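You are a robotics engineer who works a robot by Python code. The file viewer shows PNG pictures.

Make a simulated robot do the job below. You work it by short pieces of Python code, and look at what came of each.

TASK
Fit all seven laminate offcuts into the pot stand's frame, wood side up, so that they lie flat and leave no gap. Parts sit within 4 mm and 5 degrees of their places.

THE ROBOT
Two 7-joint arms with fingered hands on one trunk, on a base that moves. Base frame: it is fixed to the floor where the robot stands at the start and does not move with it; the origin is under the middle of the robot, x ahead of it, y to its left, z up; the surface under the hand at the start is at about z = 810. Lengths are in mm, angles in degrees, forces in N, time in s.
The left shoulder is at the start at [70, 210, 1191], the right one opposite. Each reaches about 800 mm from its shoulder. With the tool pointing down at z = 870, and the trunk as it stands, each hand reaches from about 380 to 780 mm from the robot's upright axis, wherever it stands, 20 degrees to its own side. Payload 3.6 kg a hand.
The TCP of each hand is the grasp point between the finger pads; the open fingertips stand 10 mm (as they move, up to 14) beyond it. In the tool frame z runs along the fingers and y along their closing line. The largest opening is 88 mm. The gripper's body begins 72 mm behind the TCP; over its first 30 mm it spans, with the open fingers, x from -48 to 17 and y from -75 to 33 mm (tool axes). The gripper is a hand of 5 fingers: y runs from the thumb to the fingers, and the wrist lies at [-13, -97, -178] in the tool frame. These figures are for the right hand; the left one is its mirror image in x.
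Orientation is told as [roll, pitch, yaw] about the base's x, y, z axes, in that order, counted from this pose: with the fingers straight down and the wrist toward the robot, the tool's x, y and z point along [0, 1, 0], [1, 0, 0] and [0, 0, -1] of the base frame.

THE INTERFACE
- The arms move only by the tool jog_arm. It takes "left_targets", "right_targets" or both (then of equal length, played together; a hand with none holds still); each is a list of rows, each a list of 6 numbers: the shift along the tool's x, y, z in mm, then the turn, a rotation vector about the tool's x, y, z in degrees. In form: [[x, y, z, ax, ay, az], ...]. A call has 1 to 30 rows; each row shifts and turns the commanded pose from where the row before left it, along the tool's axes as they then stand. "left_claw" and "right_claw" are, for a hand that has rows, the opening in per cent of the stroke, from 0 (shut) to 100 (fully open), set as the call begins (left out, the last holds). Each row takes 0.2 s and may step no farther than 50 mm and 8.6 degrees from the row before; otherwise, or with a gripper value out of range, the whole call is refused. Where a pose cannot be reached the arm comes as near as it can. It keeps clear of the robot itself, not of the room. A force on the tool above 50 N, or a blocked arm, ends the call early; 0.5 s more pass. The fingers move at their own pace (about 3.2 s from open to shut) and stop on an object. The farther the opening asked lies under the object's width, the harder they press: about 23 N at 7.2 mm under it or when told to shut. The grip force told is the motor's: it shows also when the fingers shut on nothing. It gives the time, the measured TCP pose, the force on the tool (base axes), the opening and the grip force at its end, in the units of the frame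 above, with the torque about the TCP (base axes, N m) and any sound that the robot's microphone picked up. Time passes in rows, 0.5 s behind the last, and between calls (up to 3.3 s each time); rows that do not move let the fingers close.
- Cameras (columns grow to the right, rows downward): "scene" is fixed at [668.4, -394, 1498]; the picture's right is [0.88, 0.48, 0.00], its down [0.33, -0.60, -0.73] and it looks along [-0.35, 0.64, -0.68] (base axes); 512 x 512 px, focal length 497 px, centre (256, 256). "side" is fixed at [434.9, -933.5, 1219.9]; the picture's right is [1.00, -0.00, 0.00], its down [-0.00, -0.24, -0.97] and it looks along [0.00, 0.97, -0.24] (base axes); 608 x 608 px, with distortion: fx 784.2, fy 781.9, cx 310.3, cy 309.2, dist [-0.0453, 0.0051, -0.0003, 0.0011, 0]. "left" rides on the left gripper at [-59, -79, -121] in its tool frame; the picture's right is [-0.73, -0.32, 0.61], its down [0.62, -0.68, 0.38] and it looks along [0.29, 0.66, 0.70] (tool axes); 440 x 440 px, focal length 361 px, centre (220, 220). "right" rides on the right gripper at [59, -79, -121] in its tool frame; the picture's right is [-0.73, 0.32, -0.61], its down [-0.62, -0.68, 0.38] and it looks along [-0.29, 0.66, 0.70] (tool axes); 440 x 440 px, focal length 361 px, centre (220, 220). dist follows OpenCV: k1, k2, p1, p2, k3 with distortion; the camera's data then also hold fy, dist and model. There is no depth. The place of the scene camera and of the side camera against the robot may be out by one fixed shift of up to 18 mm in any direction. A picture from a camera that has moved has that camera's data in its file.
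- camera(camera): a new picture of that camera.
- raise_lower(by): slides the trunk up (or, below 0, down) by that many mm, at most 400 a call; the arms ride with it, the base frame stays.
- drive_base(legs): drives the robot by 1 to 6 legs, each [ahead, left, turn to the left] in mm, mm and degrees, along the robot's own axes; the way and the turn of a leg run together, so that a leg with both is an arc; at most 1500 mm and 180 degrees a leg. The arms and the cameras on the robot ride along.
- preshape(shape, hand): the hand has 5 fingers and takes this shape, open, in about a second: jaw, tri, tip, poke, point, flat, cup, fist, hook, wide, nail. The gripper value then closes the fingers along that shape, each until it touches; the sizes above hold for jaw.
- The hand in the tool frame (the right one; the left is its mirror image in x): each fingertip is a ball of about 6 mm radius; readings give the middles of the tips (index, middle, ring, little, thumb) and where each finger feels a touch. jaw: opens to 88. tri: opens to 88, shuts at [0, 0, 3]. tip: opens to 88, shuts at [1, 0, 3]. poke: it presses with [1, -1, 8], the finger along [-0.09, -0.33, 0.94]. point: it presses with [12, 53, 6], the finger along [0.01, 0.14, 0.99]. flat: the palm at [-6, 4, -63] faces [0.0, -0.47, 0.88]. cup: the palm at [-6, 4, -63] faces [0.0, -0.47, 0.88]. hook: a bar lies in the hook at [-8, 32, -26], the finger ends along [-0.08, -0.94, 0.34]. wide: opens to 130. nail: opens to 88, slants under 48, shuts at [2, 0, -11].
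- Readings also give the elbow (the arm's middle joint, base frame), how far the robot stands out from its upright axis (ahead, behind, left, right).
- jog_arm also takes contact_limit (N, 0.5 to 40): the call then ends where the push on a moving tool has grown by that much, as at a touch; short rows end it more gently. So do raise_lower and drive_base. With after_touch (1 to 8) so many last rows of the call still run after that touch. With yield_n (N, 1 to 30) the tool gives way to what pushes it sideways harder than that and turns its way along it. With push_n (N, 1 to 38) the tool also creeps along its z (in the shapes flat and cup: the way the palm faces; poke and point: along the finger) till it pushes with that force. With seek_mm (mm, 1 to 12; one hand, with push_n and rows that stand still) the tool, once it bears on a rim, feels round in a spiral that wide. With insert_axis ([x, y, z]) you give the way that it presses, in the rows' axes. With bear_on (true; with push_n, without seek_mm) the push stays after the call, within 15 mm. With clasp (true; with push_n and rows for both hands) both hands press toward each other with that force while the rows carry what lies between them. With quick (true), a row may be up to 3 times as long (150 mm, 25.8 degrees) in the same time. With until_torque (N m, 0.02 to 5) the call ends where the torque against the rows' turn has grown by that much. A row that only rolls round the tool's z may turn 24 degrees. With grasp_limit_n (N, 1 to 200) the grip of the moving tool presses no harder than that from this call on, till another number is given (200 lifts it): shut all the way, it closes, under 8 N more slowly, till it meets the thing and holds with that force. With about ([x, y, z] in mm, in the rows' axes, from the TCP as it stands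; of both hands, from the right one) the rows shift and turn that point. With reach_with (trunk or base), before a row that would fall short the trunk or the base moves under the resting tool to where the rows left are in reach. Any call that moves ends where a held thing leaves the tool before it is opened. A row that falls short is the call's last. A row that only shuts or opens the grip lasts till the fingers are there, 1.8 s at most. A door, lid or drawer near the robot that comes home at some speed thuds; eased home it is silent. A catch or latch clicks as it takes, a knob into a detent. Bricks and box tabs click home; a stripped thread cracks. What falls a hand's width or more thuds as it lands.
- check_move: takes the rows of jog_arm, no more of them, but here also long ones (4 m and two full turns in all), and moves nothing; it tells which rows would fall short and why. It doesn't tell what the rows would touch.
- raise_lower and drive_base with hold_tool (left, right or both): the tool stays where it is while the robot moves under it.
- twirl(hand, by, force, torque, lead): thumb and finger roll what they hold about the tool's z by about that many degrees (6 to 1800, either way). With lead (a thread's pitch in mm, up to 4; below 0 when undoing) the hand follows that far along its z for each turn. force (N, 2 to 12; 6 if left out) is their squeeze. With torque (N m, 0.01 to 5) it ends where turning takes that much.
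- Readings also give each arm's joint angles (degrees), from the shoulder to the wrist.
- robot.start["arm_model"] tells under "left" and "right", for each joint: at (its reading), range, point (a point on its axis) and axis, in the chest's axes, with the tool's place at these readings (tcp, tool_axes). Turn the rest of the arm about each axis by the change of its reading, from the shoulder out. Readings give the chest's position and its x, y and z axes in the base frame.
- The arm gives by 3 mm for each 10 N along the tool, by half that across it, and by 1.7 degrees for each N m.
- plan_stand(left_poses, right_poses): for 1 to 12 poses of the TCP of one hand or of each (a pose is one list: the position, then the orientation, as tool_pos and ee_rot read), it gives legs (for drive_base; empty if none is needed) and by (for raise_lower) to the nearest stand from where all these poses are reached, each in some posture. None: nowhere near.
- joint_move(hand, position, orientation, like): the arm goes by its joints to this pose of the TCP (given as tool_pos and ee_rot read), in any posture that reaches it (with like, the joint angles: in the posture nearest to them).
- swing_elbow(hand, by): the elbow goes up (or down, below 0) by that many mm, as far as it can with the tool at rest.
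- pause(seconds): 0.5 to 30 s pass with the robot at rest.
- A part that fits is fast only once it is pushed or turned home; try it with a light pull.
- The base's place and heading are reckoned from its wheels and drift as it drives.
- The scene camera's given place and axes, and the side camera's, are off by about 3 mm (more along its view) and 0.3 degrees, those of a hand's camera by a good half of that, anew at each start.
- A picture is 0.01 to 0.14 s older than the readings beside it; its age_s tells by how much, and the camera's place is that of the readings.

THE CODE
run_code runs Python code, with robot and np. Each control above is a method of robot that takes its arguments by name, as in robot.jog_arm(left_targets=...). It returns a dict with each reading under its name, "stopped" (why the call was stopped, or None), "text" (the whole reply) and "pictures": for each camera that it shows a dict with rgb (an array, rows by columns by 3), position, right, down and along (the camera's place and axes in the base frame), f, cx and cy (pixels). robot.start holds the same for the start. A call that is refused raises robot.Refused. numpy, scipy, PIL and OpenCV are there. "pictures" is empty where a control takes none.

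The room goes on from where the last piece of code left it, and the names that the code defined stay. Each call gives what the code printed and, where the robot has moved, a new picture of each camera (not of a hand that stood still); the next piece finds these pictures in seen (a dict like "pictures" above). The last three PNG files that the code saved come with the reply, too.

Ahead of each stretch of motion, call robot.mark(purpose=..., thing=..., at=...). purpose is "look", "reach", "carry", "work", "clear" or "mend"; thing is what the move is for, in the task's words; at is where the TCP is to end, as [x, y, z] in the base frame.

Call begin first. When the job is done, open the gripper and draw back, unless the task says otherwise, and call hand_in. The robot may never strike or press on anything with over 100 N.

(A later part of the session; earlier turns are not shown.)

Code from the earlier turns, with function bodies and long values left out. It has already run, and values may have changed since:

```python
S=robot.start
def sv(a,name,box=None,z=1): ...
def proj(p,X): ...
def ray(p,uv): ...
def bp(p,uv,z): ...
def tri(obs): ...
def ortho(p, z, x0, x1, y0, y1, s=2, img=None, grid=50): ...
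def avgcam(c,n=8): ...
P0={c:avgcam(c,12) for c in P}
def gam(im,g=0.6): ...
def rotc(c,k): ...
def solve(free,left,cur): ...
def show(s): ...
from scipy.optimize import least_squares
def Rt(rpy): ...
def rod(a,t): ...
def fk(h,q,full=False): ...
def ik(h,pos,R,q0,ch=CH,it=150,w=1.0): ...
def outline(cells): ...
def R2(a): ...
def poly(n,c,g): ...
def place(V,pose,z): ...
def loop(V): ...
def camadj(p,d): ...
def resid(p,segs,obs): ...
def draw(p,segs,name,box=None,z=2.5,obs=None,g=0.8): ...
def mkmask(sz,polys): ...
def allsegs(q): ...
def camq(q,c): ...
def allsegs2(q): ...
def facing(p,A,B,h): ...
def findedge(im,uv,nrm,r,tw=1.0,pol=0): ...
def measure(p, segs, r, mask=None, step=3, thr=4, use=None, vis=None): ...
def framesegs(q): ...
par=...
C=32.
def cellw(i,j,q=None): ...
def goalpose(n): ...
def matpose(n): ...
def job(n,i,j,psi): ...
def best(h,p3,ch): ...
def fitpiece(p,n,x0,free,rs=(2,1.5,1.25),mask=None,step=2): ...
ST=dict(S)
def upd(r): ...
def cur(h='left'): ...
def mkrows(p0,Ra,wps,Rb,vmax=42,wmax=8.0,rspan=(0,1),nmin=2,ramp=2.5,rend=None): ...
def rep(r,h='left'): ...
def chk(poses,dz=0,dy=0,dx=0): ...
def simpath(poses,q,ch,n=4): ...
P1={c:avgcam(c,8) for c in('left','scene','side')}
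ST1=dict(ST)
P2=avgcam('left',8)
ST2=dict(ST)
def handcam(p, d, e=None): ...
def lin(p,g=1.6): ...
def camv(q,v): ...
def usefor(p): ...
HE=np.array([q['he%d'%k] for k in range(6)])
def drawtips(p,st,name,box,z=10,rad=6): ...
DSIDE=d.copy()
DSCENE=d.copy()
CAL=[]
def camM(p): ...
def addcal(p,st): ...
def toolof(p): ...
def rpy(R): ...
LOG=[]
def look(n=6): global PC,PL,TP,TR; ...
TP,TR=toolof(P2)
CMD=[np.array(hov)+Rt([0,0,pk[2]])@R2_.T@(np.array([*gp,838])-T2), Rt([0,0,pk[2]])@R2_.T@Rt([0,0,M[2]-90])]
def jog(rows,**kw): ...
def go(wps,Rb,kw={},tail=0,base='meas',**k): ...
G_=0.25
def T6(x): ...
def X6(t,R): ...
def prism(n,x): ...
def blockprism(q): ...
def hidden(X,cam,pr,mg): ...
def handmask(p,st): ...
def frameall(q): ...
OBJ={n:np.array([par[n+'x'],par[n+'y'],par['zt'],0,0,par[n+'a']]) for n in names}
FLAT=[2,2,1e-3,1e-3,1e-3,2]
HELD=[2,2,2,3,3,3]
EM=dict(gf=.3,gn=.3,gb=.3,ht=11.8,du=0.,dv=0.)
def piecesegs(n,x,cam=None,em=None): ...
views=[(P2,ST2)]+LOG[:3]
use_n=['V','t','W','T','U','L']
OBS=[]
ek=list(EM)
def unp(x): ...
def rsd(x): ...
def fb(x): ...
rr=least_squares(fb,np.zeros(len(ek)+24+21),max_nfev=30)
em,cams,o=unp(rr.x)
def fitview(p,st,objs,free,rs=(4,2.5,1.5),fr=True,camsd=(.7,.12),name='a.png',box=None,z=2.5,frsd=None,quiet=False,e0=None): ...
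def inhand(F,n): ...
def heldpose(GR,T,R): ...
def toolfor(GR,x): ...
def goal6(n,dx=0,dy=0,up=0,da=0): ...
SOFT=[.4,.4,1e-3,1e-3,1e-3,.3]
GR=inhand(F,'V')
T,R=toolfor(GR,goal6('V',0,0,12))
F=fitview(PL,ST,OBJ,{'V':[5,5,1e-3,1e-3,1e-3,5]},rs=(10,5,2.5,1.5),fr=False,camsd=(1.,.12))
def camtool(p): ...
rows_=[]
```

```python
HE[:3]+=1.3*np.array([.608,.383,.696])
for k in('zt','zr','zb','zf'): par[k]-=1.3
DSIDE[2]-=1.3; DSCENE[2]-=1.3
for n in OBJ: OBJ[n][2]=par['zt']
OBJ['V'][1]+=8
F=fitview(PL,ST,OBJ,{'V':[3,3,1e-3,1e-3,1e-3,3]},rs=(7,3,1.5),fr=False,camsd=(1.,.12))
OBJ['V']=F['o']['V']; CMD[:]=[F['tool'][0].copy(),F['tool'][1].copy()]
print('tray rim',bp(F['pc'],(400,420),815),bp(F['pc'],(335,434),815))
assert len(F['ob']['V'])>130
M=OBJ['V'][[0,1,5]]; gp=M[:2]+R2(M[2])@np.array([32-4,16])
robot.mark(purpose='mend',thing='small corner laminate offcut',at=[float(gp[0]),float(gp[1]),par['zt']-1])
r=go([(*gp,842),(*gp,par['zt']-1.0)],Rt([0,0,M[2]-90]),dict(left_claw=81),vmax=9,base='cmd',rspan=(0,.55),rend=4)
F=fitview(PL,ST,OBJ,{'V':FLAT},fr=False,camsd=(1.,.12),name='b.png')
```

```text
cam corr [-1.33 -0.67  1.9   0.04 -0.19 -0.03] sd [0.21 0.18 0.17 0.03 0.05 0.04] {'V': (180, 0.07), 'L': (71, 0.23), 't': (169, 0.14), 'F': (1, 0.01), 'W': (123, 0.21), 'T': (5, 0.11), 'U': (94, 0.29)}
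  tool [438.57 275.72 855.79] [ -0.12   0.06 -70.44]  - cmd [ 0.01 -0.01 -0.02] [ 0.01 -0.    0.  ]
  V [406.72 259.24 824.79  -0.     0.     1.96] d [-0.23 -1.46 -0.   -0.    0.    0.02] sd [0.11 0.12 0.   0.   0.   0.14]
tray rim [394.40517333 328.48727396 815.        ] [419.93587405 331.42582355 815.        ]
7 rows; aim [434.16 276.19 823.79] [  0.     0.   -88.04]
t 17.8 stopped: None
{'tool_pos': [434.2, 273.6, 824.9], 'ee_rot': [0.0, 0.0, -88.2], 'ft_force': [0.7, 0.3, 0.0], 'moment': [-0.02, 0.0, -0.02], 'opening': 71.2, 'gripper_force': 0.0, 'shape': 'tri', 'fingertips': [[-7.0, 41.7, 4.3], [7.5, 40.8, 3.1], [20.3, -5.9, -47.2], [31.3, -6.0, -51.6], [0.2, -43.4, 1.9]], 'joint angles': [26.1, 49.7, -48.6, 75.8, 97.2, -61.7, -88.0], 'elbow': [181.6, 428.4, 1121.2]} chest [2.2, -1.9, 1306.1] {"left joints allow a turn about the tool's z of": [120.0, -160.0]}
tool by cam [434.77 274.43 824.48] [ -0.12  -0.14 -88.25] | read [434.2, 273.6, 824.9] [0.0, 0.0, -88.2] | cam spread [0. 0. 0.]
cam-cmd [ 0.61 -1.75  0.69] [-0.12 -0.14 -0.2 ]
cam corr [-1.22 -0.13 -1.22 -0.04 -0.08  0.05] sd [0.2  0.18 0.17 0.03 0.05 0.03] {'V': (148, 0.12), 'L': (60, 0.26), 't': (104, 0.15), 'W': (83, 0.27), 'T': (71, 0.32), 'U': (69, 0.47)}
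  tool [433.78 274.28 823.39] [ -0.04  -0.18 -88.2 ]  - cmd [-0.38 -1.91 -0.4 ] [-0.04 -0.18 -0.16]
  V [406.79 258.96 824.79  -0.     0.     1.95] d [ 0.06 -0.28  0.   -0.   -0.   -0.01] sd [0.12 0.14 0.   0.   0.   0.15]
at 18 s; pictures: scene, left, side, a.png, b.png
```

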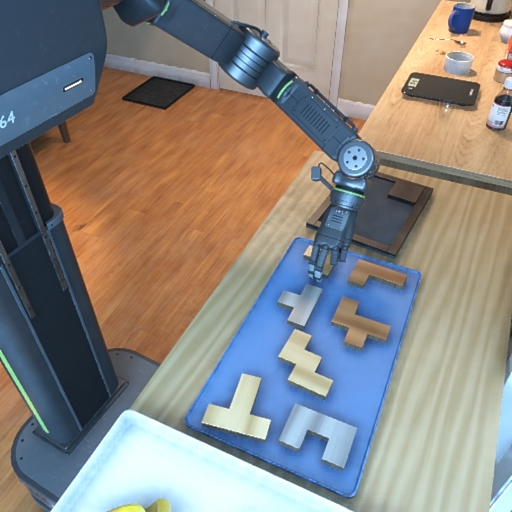

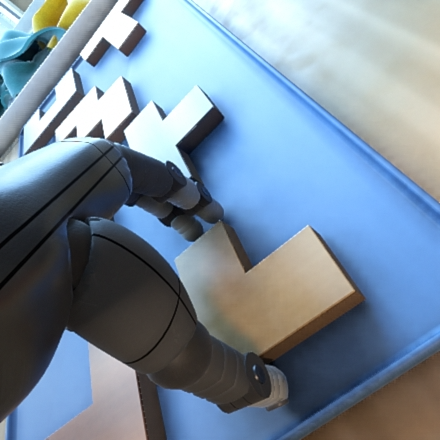

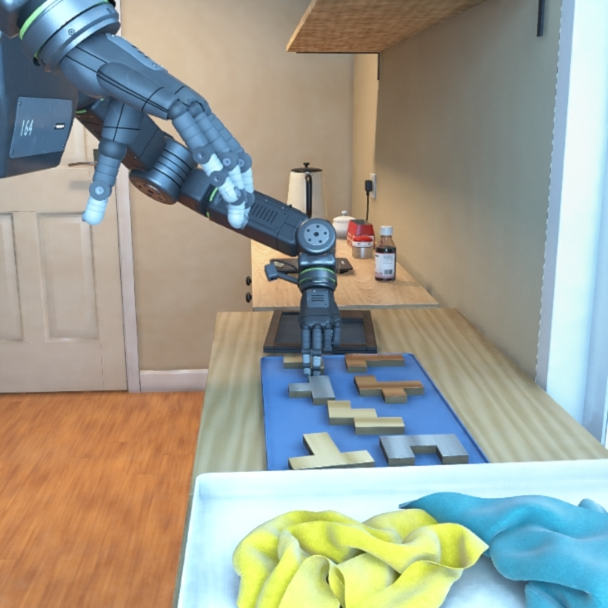

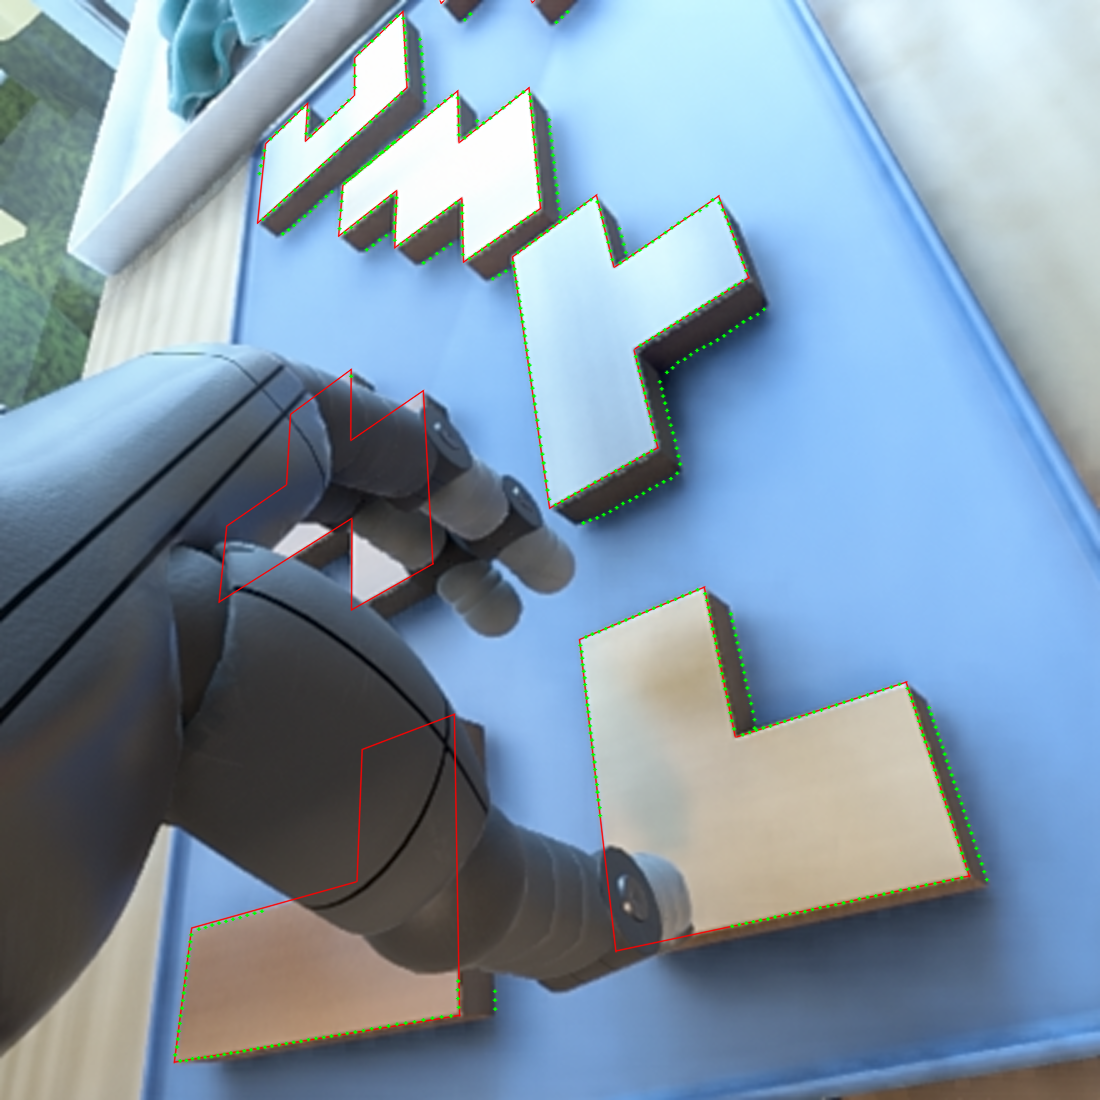

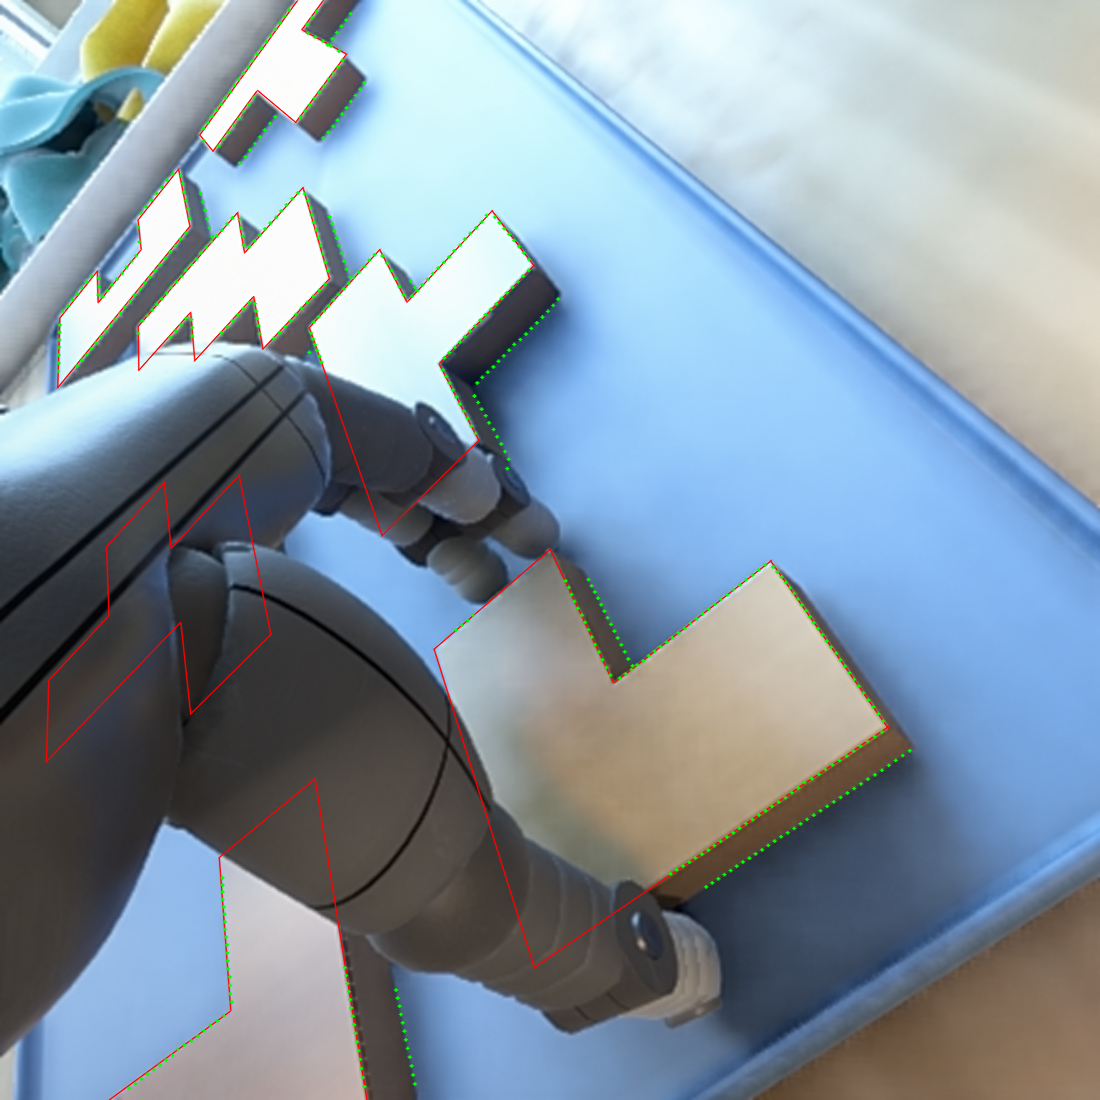

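```python
r=jog([[0.]*6]*2,left_claw=60,grasp_limit_n=9)
F=fitview(PL,ST,OBJ,{'V':FLAT},fr=False,camsd=(1.,.12),name=None,rs=(7,3,1.5))
OBJ['V']=F['o']['V']; GR=inhand(F,'V'); print('flat',X6(*GR).round(2))
F=fitview(PL,ST,OBJ,{'V':HELD},fr=False,camsd=(1.,.12),name=None,e0=F['e'],quiet=True); print('free',X6(*inhand(F,'V')).round(2))
T,R=toolfor(GR,goal6('V',0,0,3))
robot.mark(purpose='carry',thing='small corner laminate offcut',at=[float(v) for v in T])
r=go([CMD[0]+[0,0,18]],CMD[1],base='cmd',vmax=8,ramp=3,rend=1)
OBJ['V']=heldpose(GR,TP,TR)
F=fitview(PL,ST,OBJ,{'V':HELD},fr=False,camsd=(1.,.12)); print('free',X6(*inhand(F,'V')).round(2))
```

```text
t 19.4 stopped: None
{'tool_pos': [434.1, 273.7, 824.8], 'ee_rot': [0.1, 0.0, -88.1], 'ft_force': [-0.3, 0.3, -0.2], 'mean force': [-0.08, 0.2, 0.21], 'moment': [0.01, -0.02, 0.01], 'opening': 58.4, 'gripper_force': 8.8, 'shape': 'tri', 'fingertips': [[-7.3, 34.5, 3.1], [7.4, 34.6, 3.1], [21.0, -6.1, -51.8], [31.4, -6.4, -57.1], [0.3, -35.8, 3.1]], 'touch': [[-7.6, 31.5, 3.3], [7.4, 30.9, 2.9], None, None, [0.0, -32.1, 2.5]], 'joint angles': [26.0, 49.7, -48.6, 75.9, 97.2, -61.7, -88.0], 'elbow': [181.6, 428.4, 1121.2]} chest [2.1, -1.9, 1306.1] {"left joints allow a turn about the tool's z of": [120.0, -160.0]}
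tool by cam [434.62 274.52 824.45] [ -0.1   -0.11 -88.22] | read [434.1, 273.7, 824.8] [0.1, 0.0, -88.1] | cam spread [0. 0. 0.]
cam-cmd [ 0.46 -1.67  0.67] [-0.1  -0.11 -0.18]
cam corr [-1.18 -0.15 -1.35 -0.05 -0.08  0.03] sd [0.21 0.18 0.18 0.03 0.05 0.03] {'V': (128, 0.15), 'L': (60, 0.26), 't': (102, 0.15), 'W': (83, 0.3), 'T': (71, 0.35), 'U': (71, 0.46)}
  tool [433.64 274.29 823.25] [ -0.03  -0.16 -88.19]  - cmd [-0.52 -1.9  -0.54] [-0.03 -0.16 -0.15]
  V [406.63 257.66 824.79  -0.     0.     1.36] d [-0.1  -1.58  0.   -0.   -0.   -0.59] sd [0.13 0.15 0.   0.   0.   0.17]
flat [ -27.53   15.78   -1.48 -179.84    0.03    0.44]
free [-27.51  15.85  -1.59 179.58  -0.19   0.44]
4 rows; aim [434.16 276.19 841.79] [  0.     0.   -88.04]
t 20.7 stopped: None
{'tool_pos': [434.3, 276.0, 842.7], 'ee_rot': [0.1, 0.0, -88.1], 'ft_force': [0.9, 0.9, 0.6], 'moment': [0.0, -0.03, 0.02], 'opening': 58.5, 'gripper_force': 9.5, 'shape': 'tri', 'fingertips': [[-7.3, 34.5, 3.1], [7.4, 34.6, 3.1], [20.8, -4.1, -55.6], [30.9, -4.7, -58.8], [0.3, -35.8, 3.1]], 'touch': [[-6.7, 31.2, 2.9], [7.2, 30.6, 3.2], None, None, [-0.2, -32.5, 2.5]], 'joint angles': [26.3, 51.8, -47.9, 79.4, 97.4, -62.6, -85.5], 'elbow': [180.3, 437.3, 1130.3]} chest [2.1, -1.8, 1306.1] {"left joints allow a turn about the tool's z of": [120.0, -130.0]}
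tool by cam [433.55 276.26 841.64] [ -0.09  -0.09 -88.23] | read [434.3, 276.0, 842.7] [0.1, 0.0, -88.1] | cam spread [0. 0. 0.]
cam-cmd [-0.61  0.08 -0.15] [-0.09 -0.09 -0.18]
cam corr [ 0.1   0.04 -0.55 -0.07 -0.05  0.03] sd [0.25 0.16 0.22 0.03 0.05 0.03] {'V': (129, 0.13), 'L': (54, 0.3), 't': (92, 0.11), 'W': (70, 0.22), 'T': (80, 0.31), 'U': (56, 0.29)}
  tool [433.8  276.18 841.24] [ -0.03  -0.16 -88.2 ]  - cmd [-0.36 -0.   -0.54] [-0.03 -0.16 -0.16]
  V [406.88 259.36 843.08  -1.02   0.89   1.37] d [ 0.35 -0.28 -0.1  -1.1   0.83  0.04] sd [0.23 0.32 0.43 0.53 0.42 0.19]
free [-27.44  15.98  -1.78 179.14  -0.86   0.42]
at 21 s; pictures: scene, left, side, a.png
```

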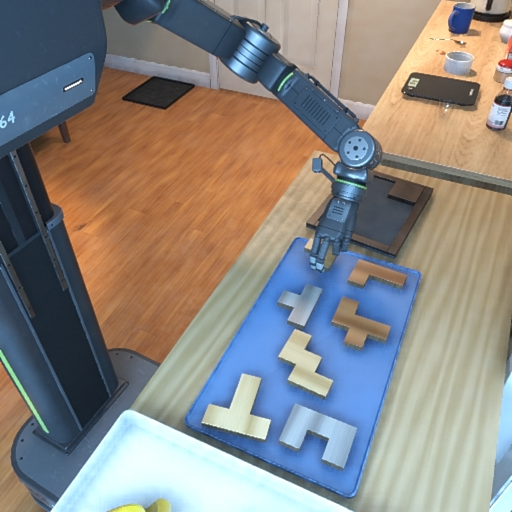

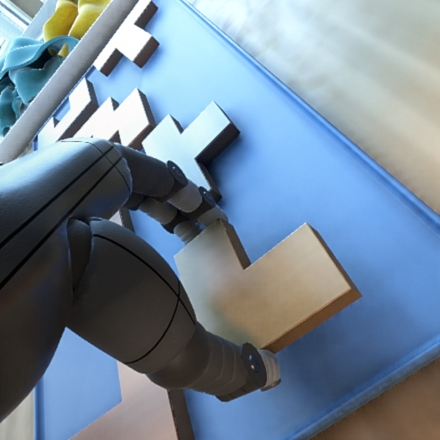

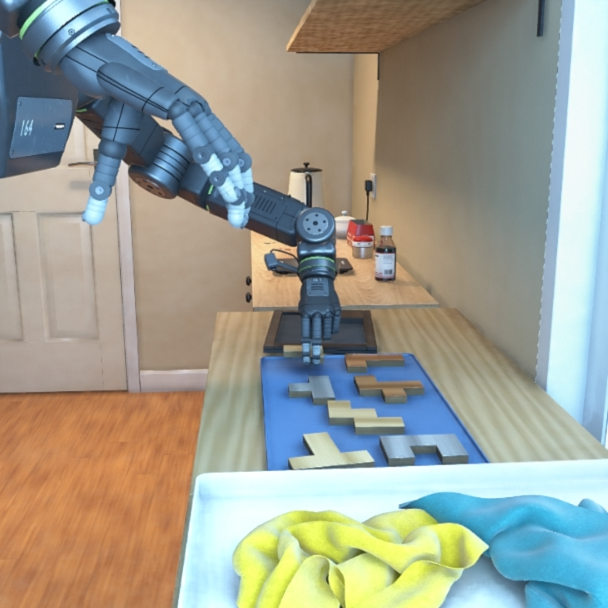

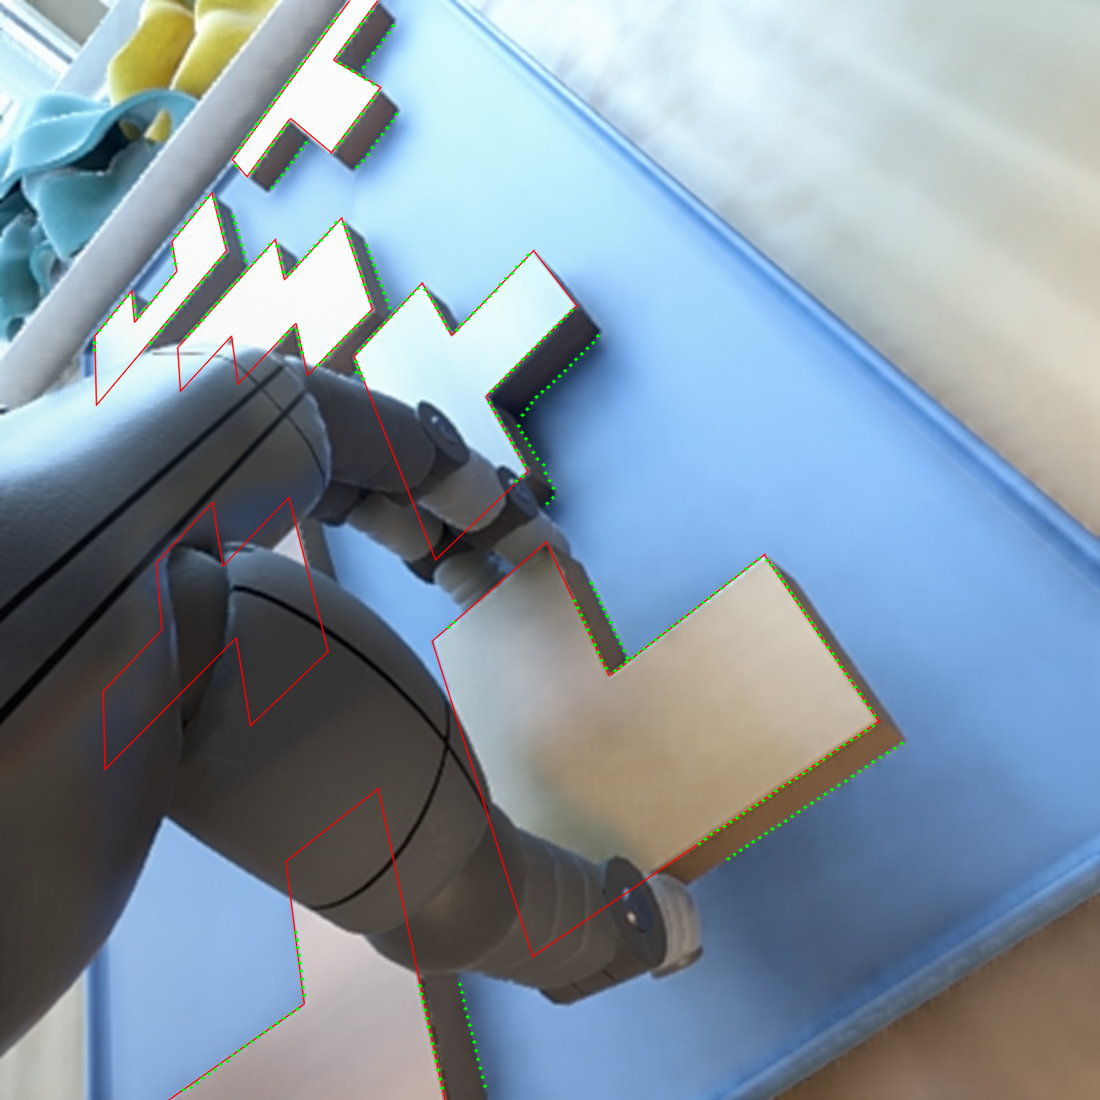

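```python
T,R=toolfor(GR,goal6('V',-.5,.5,14))
r=go([CMD[0]+[8,25,22],T+[-5,-15,18],T],R,rspan=(0,.95),vmax=30,wmax=8.35,base='cmd',ramp=2,rend=3)
OBJ['V']=heldpose(GR,TP,TR)
F=fitview(PL,ST,OBJ,{'V':HELD},frsd=[1,1,.3],rs=(6,3,1.5)); print('free',X6(*inhand(F,'V')).round(2))
```

```text
23 rows; aim [488.9  416.21 840.29] [-0.03 -0.16 88.42]
t 26.0 stopped: None
{'tool_pos': [488.0, 417.4, 841.2], 'ee_rot': [0.0, -0.1, 88.3], 'ft_force': [-0.1, -0.1, -0.2], 'moment': [0.0, -0.03, 0.0], 'opening': 56.8, 'gripper_force': 8.9, 'shape': 'tri', 'fingertips': [[-7.8, 34.7, 3.9], [7.4, 34.6, 3.1], [20.8, -4.1, -55.6], [30.9, -4.7, -58.8], [0.0, -36.0, 1.7]], 'touch': [[-8.5, 31.4, 3.1], [6.3, 31.5, 2.5], None, None, [0.0, -32.0, 2.4]], 'joint angles': [59.2, 49.4, -97.7, 76.4, 43.8, -78.8, 133.9], 'elbow': [257.5, 422.3, 1191.1]} chest [2.6, -1.8, 1305.9] {"left joints allow a turn about the tool's z of": [180.0, -60.0]}
tool by cam [488.6  417.08 839.32] [ 0.13 -0.07 88.17] | read [488.0, 417.4, 841.2] [0.0, -0.1, 88.3] | cam spread [0. 0. 0.]
cam-cmd [-0.3   0.87 -0.97] [ 0.15  0.1  -0.25]
cam corr [ 0.   -0.17 -0.74  0.11 -0.04  0.03] sd [0.56 0.56 0.33 0.06 0.07 0.11] {'V': (129, 0.11), '#': (454, 0.27)}
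  tool [488.64 417.11 838.7 ] [ 0.09 -0.18 88.21]  - cmd [-0.27  0.9  -1.59] [ 0.12 -0.01 -0.22]
  V [516.8  431.89 840.96  -0.25   1.01 177.83] d [ 0.18 -0.09  0.2  -0.35  1.16  0.09] sd [0.59 0.62 0.45 0.53 0.41 0.21]
  frame d [-0.05  0.37 -0.1 ]
free [-27.69  15.66  -2.26 179.92  -1.1    0.38]
at 26 s; pictures: scene, left, side, a.png
```

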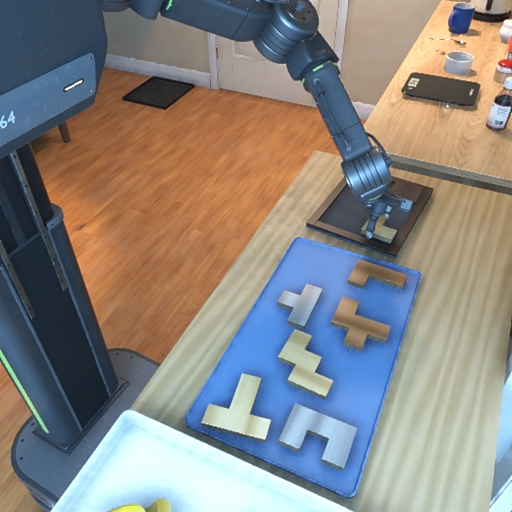

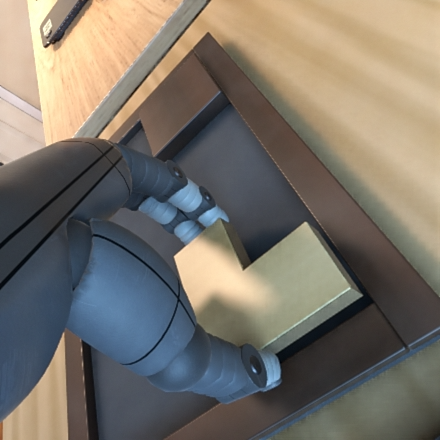

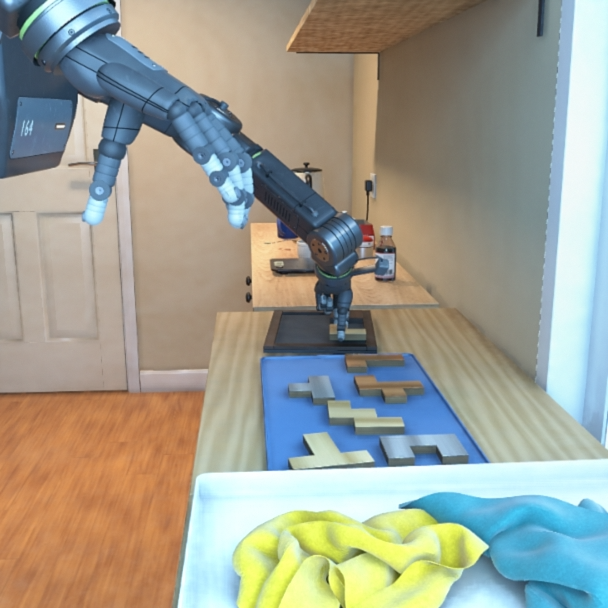

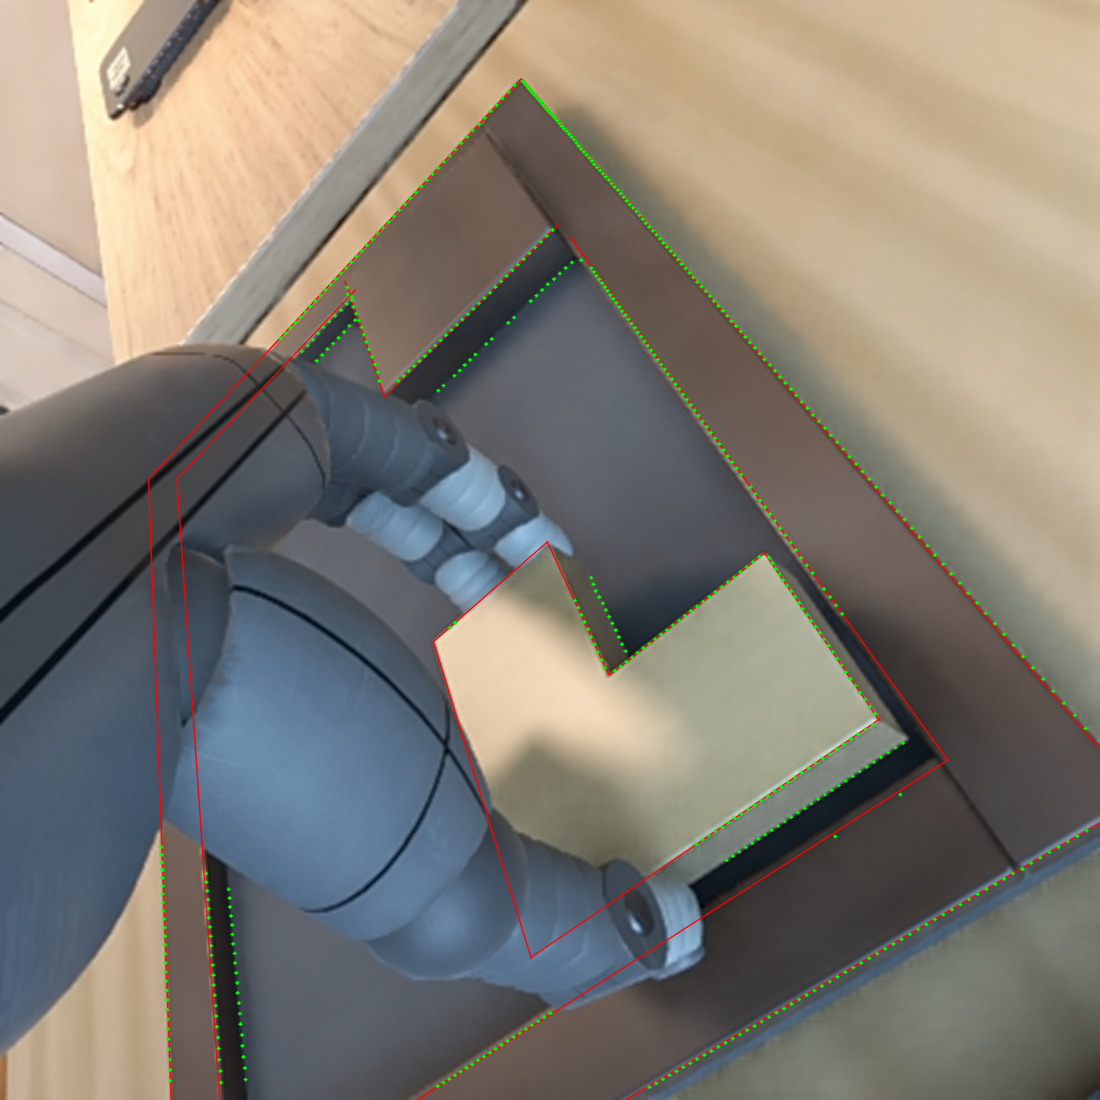

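```python
PL12=avgcam('left',12)
sv(gam(PL12['rgb'],.55),'a.png',(270,200,440,400),6)
sv(gam(PL12['rgb'],.55),'b.png',(100,20,290,190),6)
sv(gam(PL12['rgb'],.55),'c.png',(50,320,280,440),5)
FV1=(PL12,dict(ST))
```

```text
left noise 5.13271186294913
at 26 s; pictures: a.png, b.png, c.png
```

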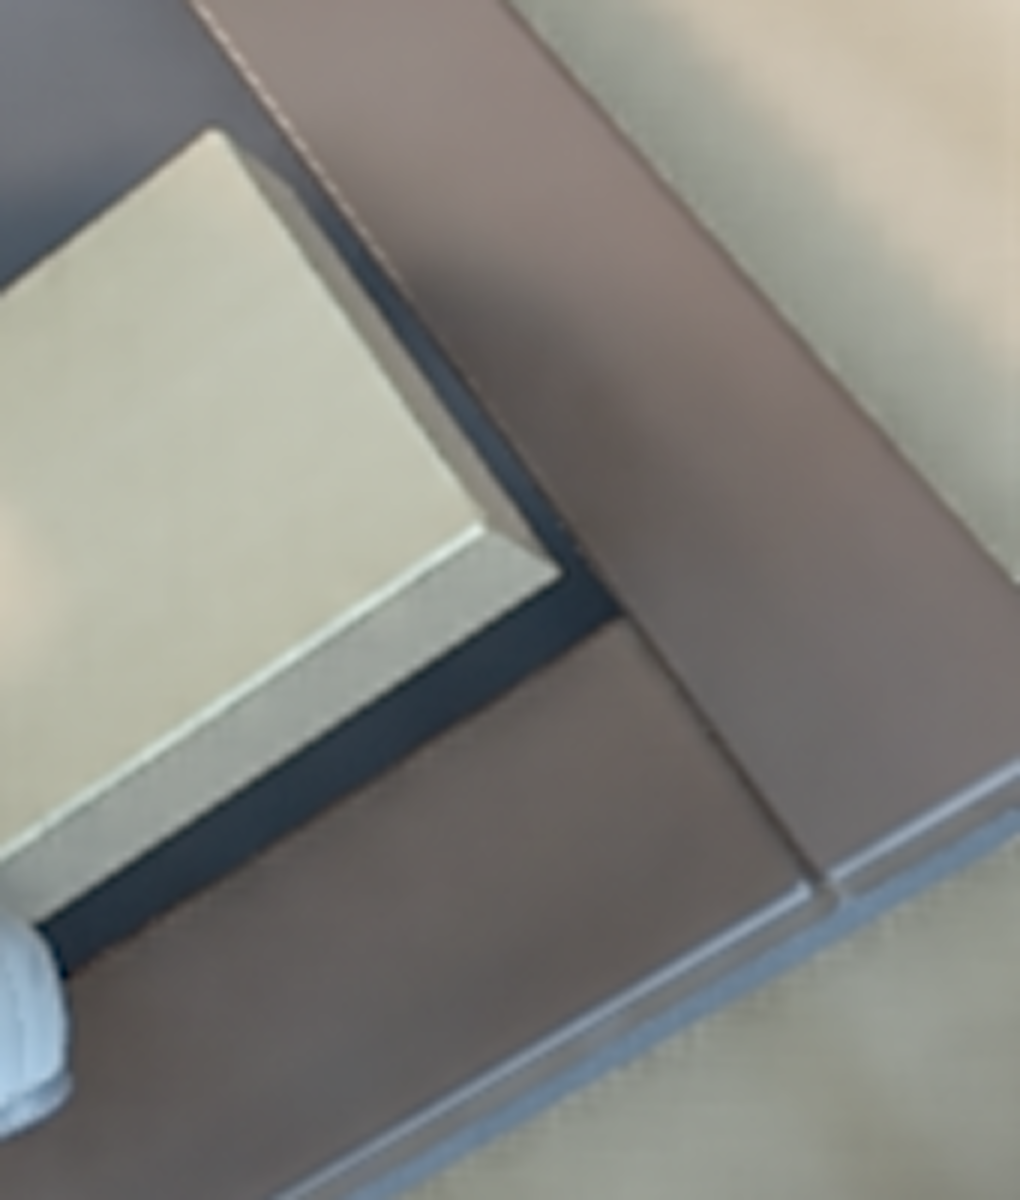

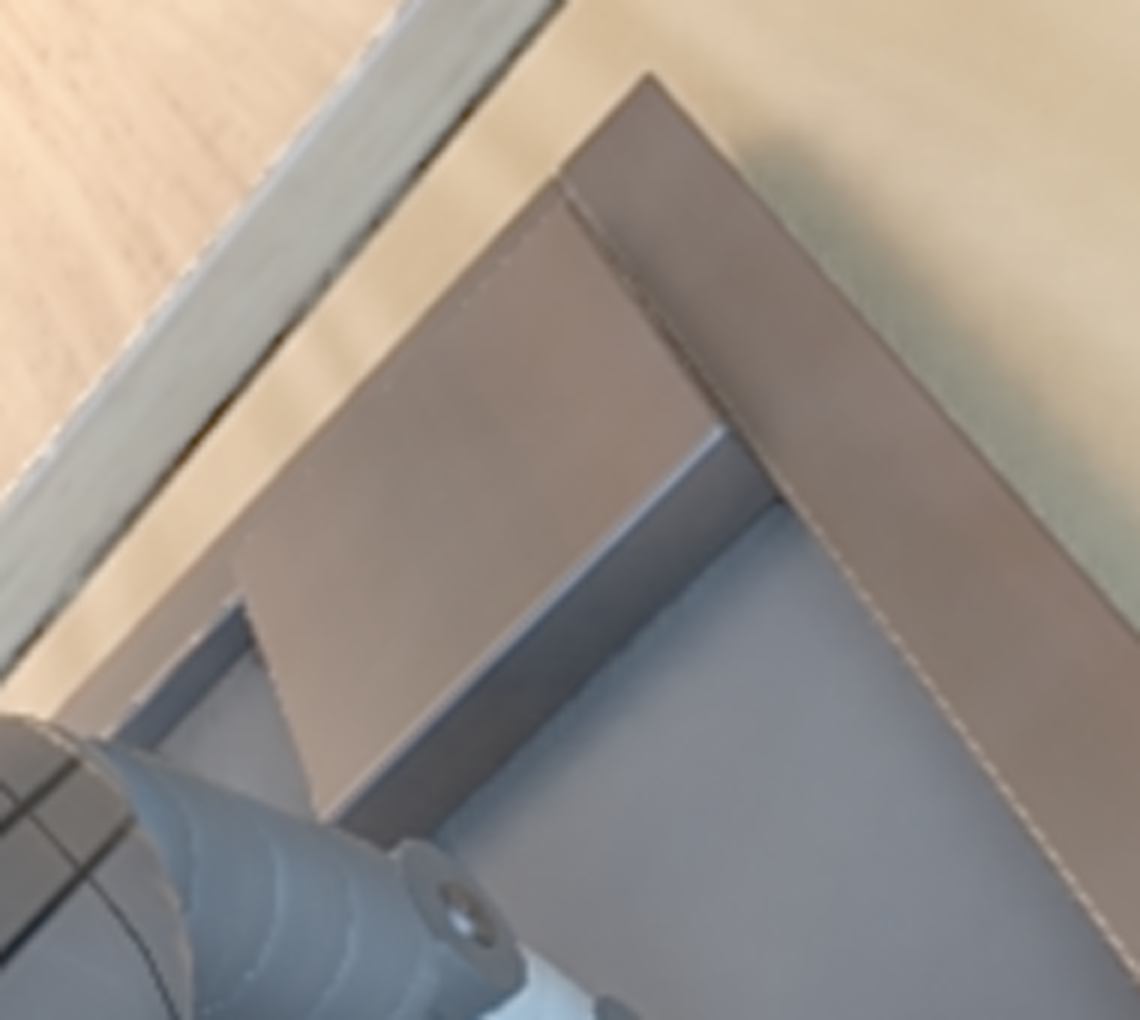

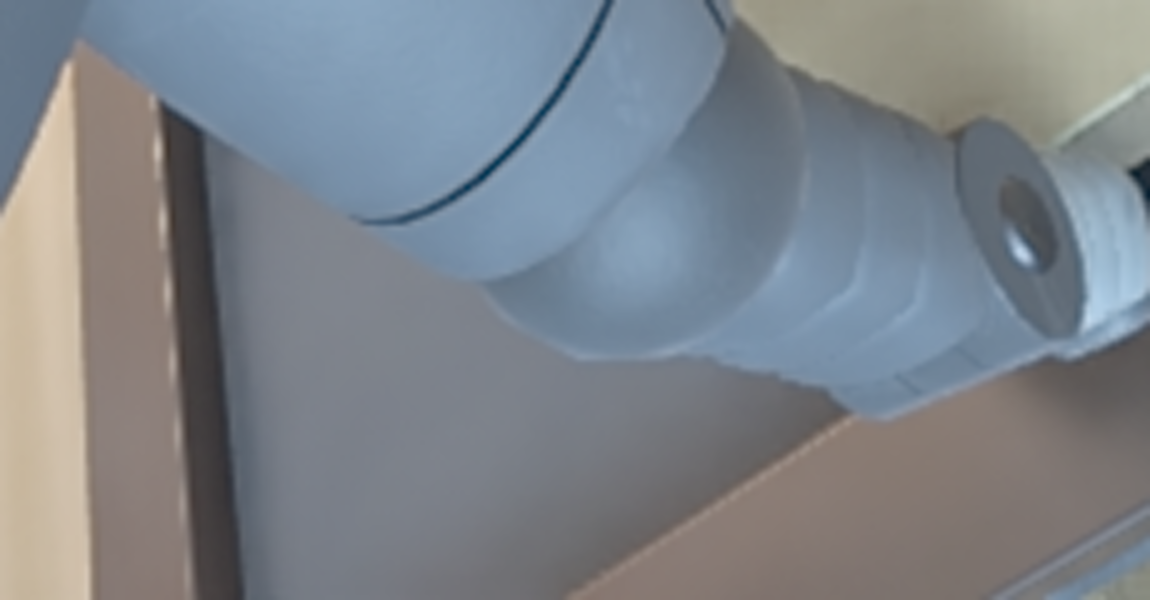

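```python
FVS=[(P0['left'],S),(P1['left'],ST1),FV1]
def fitframe(FVS,extra=None):
    fk_=['fx','fy','fa','fw','fl','rw','bw','zr','zb','zf']; sg0=np.array([1,1,.3,1,1,1,1,.7,1.5,1.5])
    x=np.zeros(len(fk_)+6*len(FVS))
    def unp(x):
        q=dict(par)
        for i,k in enumerate(fk_): q[k]=par[k]+x[i]*sg0[i]
        return q,[handcam(v[0],HE,x[len(fk_)+6*i:][:6]*[.8,.8,.8,.12,.12,.12]) for i,v in enumerate(FVS)]
    for r in(4,2.5,2,1.5):
        q,cams=unp(x); obs=[]
        for v,pc in zip(FVS,cams):
            prs=[prism(n,o) for n,o in (v[2] if len(v)>2 else {}).items()]; bl=blockprism(q)
            def use(si,A,B):
                f=facing(pc,A,B,7 if si%10<4 else 12)
                if 4<=si%10<8: return None if si>=10 else 1 if f==0 else None
                if si>=10: return 1 if (f>4+r and r<3) else None
                return 0 if f<.3 else (-1 if f>2.5 else None)
            obs.append(measure(lin(pc,.8),frameall(q),r if pc['position'][2]<1100 else min(r,2),handmask(*v[:2]),use=use,thr=2,vis=lambda X,si:not(hidden(X,pc['position'],bl,-.6) or any(hidden(X,pc['position'],p_,1.) for p_ in prs))))
        def f(x):
            q,cams=unp(x); out=[x]
            for pc,ob in zip(cams,obs):
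                si=ob[:,0].astype(int); e=resid(pc,frameall(q),ob)/.6
                out.append(np.sign(e)*np.sqrt(2*(np.sqrt(1+e**2)-1))*np.minimum(1,np.sqrt(10/np.bincount(si)[si])))
            return np.concatenate(out)
        x=least_squares(f,x,max_nfev=30).x
    q,cams=unp(x); print({k:round(float(q[k]),2) for k in fk_}); print((x[len(fk_):].reshape(-1,6)*[.8,.8,.8,.12,.12,.12]).round(2))
    for pc,ob in zip(cams,obs):
        e=resid(pc,frameall(q),ob); print({int(s):(round(float(np.median(e[ob[:,0]==s])),2),round(float(np.std(e[ob[:,0]==s])),1)) for s in np.unique(ob[:,0])})
    draw(cams[-1],framesegs(q),'a.png',obs=obs[-1],g=.6)
    return q
qf=fitframe([(P0['left'],S),(P1['left'],ST1),(*FV1,{'V':F['o']['V']})]); FV1=(*FV1,{'V':F['o']['V']})
```

```text
{'fx': 387.97, 'fy': 403.52, 'fa': -1.95, 'fw': 161.42, 'fl': 225.46, 'rw': 17.35, 'bw': 64.45, 'zr': 822.92, 'zb': 827.61, 'zf': 816.67}
[[-0.07  0.44  0.69  0.07 -0.05  0.02]
 [ 0.04  0.01  0.01 -0.01 -0.01 -0.02]
 [ 0.23 -0.63 -0.51  0.14  0.01  0.04]]
{0: (-0.08, 0.1), 1: (0.48, 0.1), 2: (-0.15, 0.4), 3: (-0.32, 0.0), 4: (0.53, 0.1), 5: (-0.03, 0.1), 6: (-0.07, 0.1), 8: (0.03, 0.0), 9: (-0.11, 0.1)}
{1: (0.47, 0.1), 2: (-0.12, 0.4), 4: (0.43, 0.1), 5: (0.01, 0.1), 6: (-0.05, 0.1), 8: (-0.05, 0.1)}
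{0: (-0.22, 0.4), 1: (-0.12, 0.2), 2: (-0.06, 0.1), 3: (-0.36, 0.2), 5: (-0.22, 0.1), 6: (-0.18, 0.1), 7: (-0.03, 0.1), 8: (-0.03, 0.4), 9: (-0.09, 0.3), 12: (0.03, 0.1), 13: (-0.3, 0.1), 19: (0.22, 0.2)}
at 26 s; pictures: a.png
```

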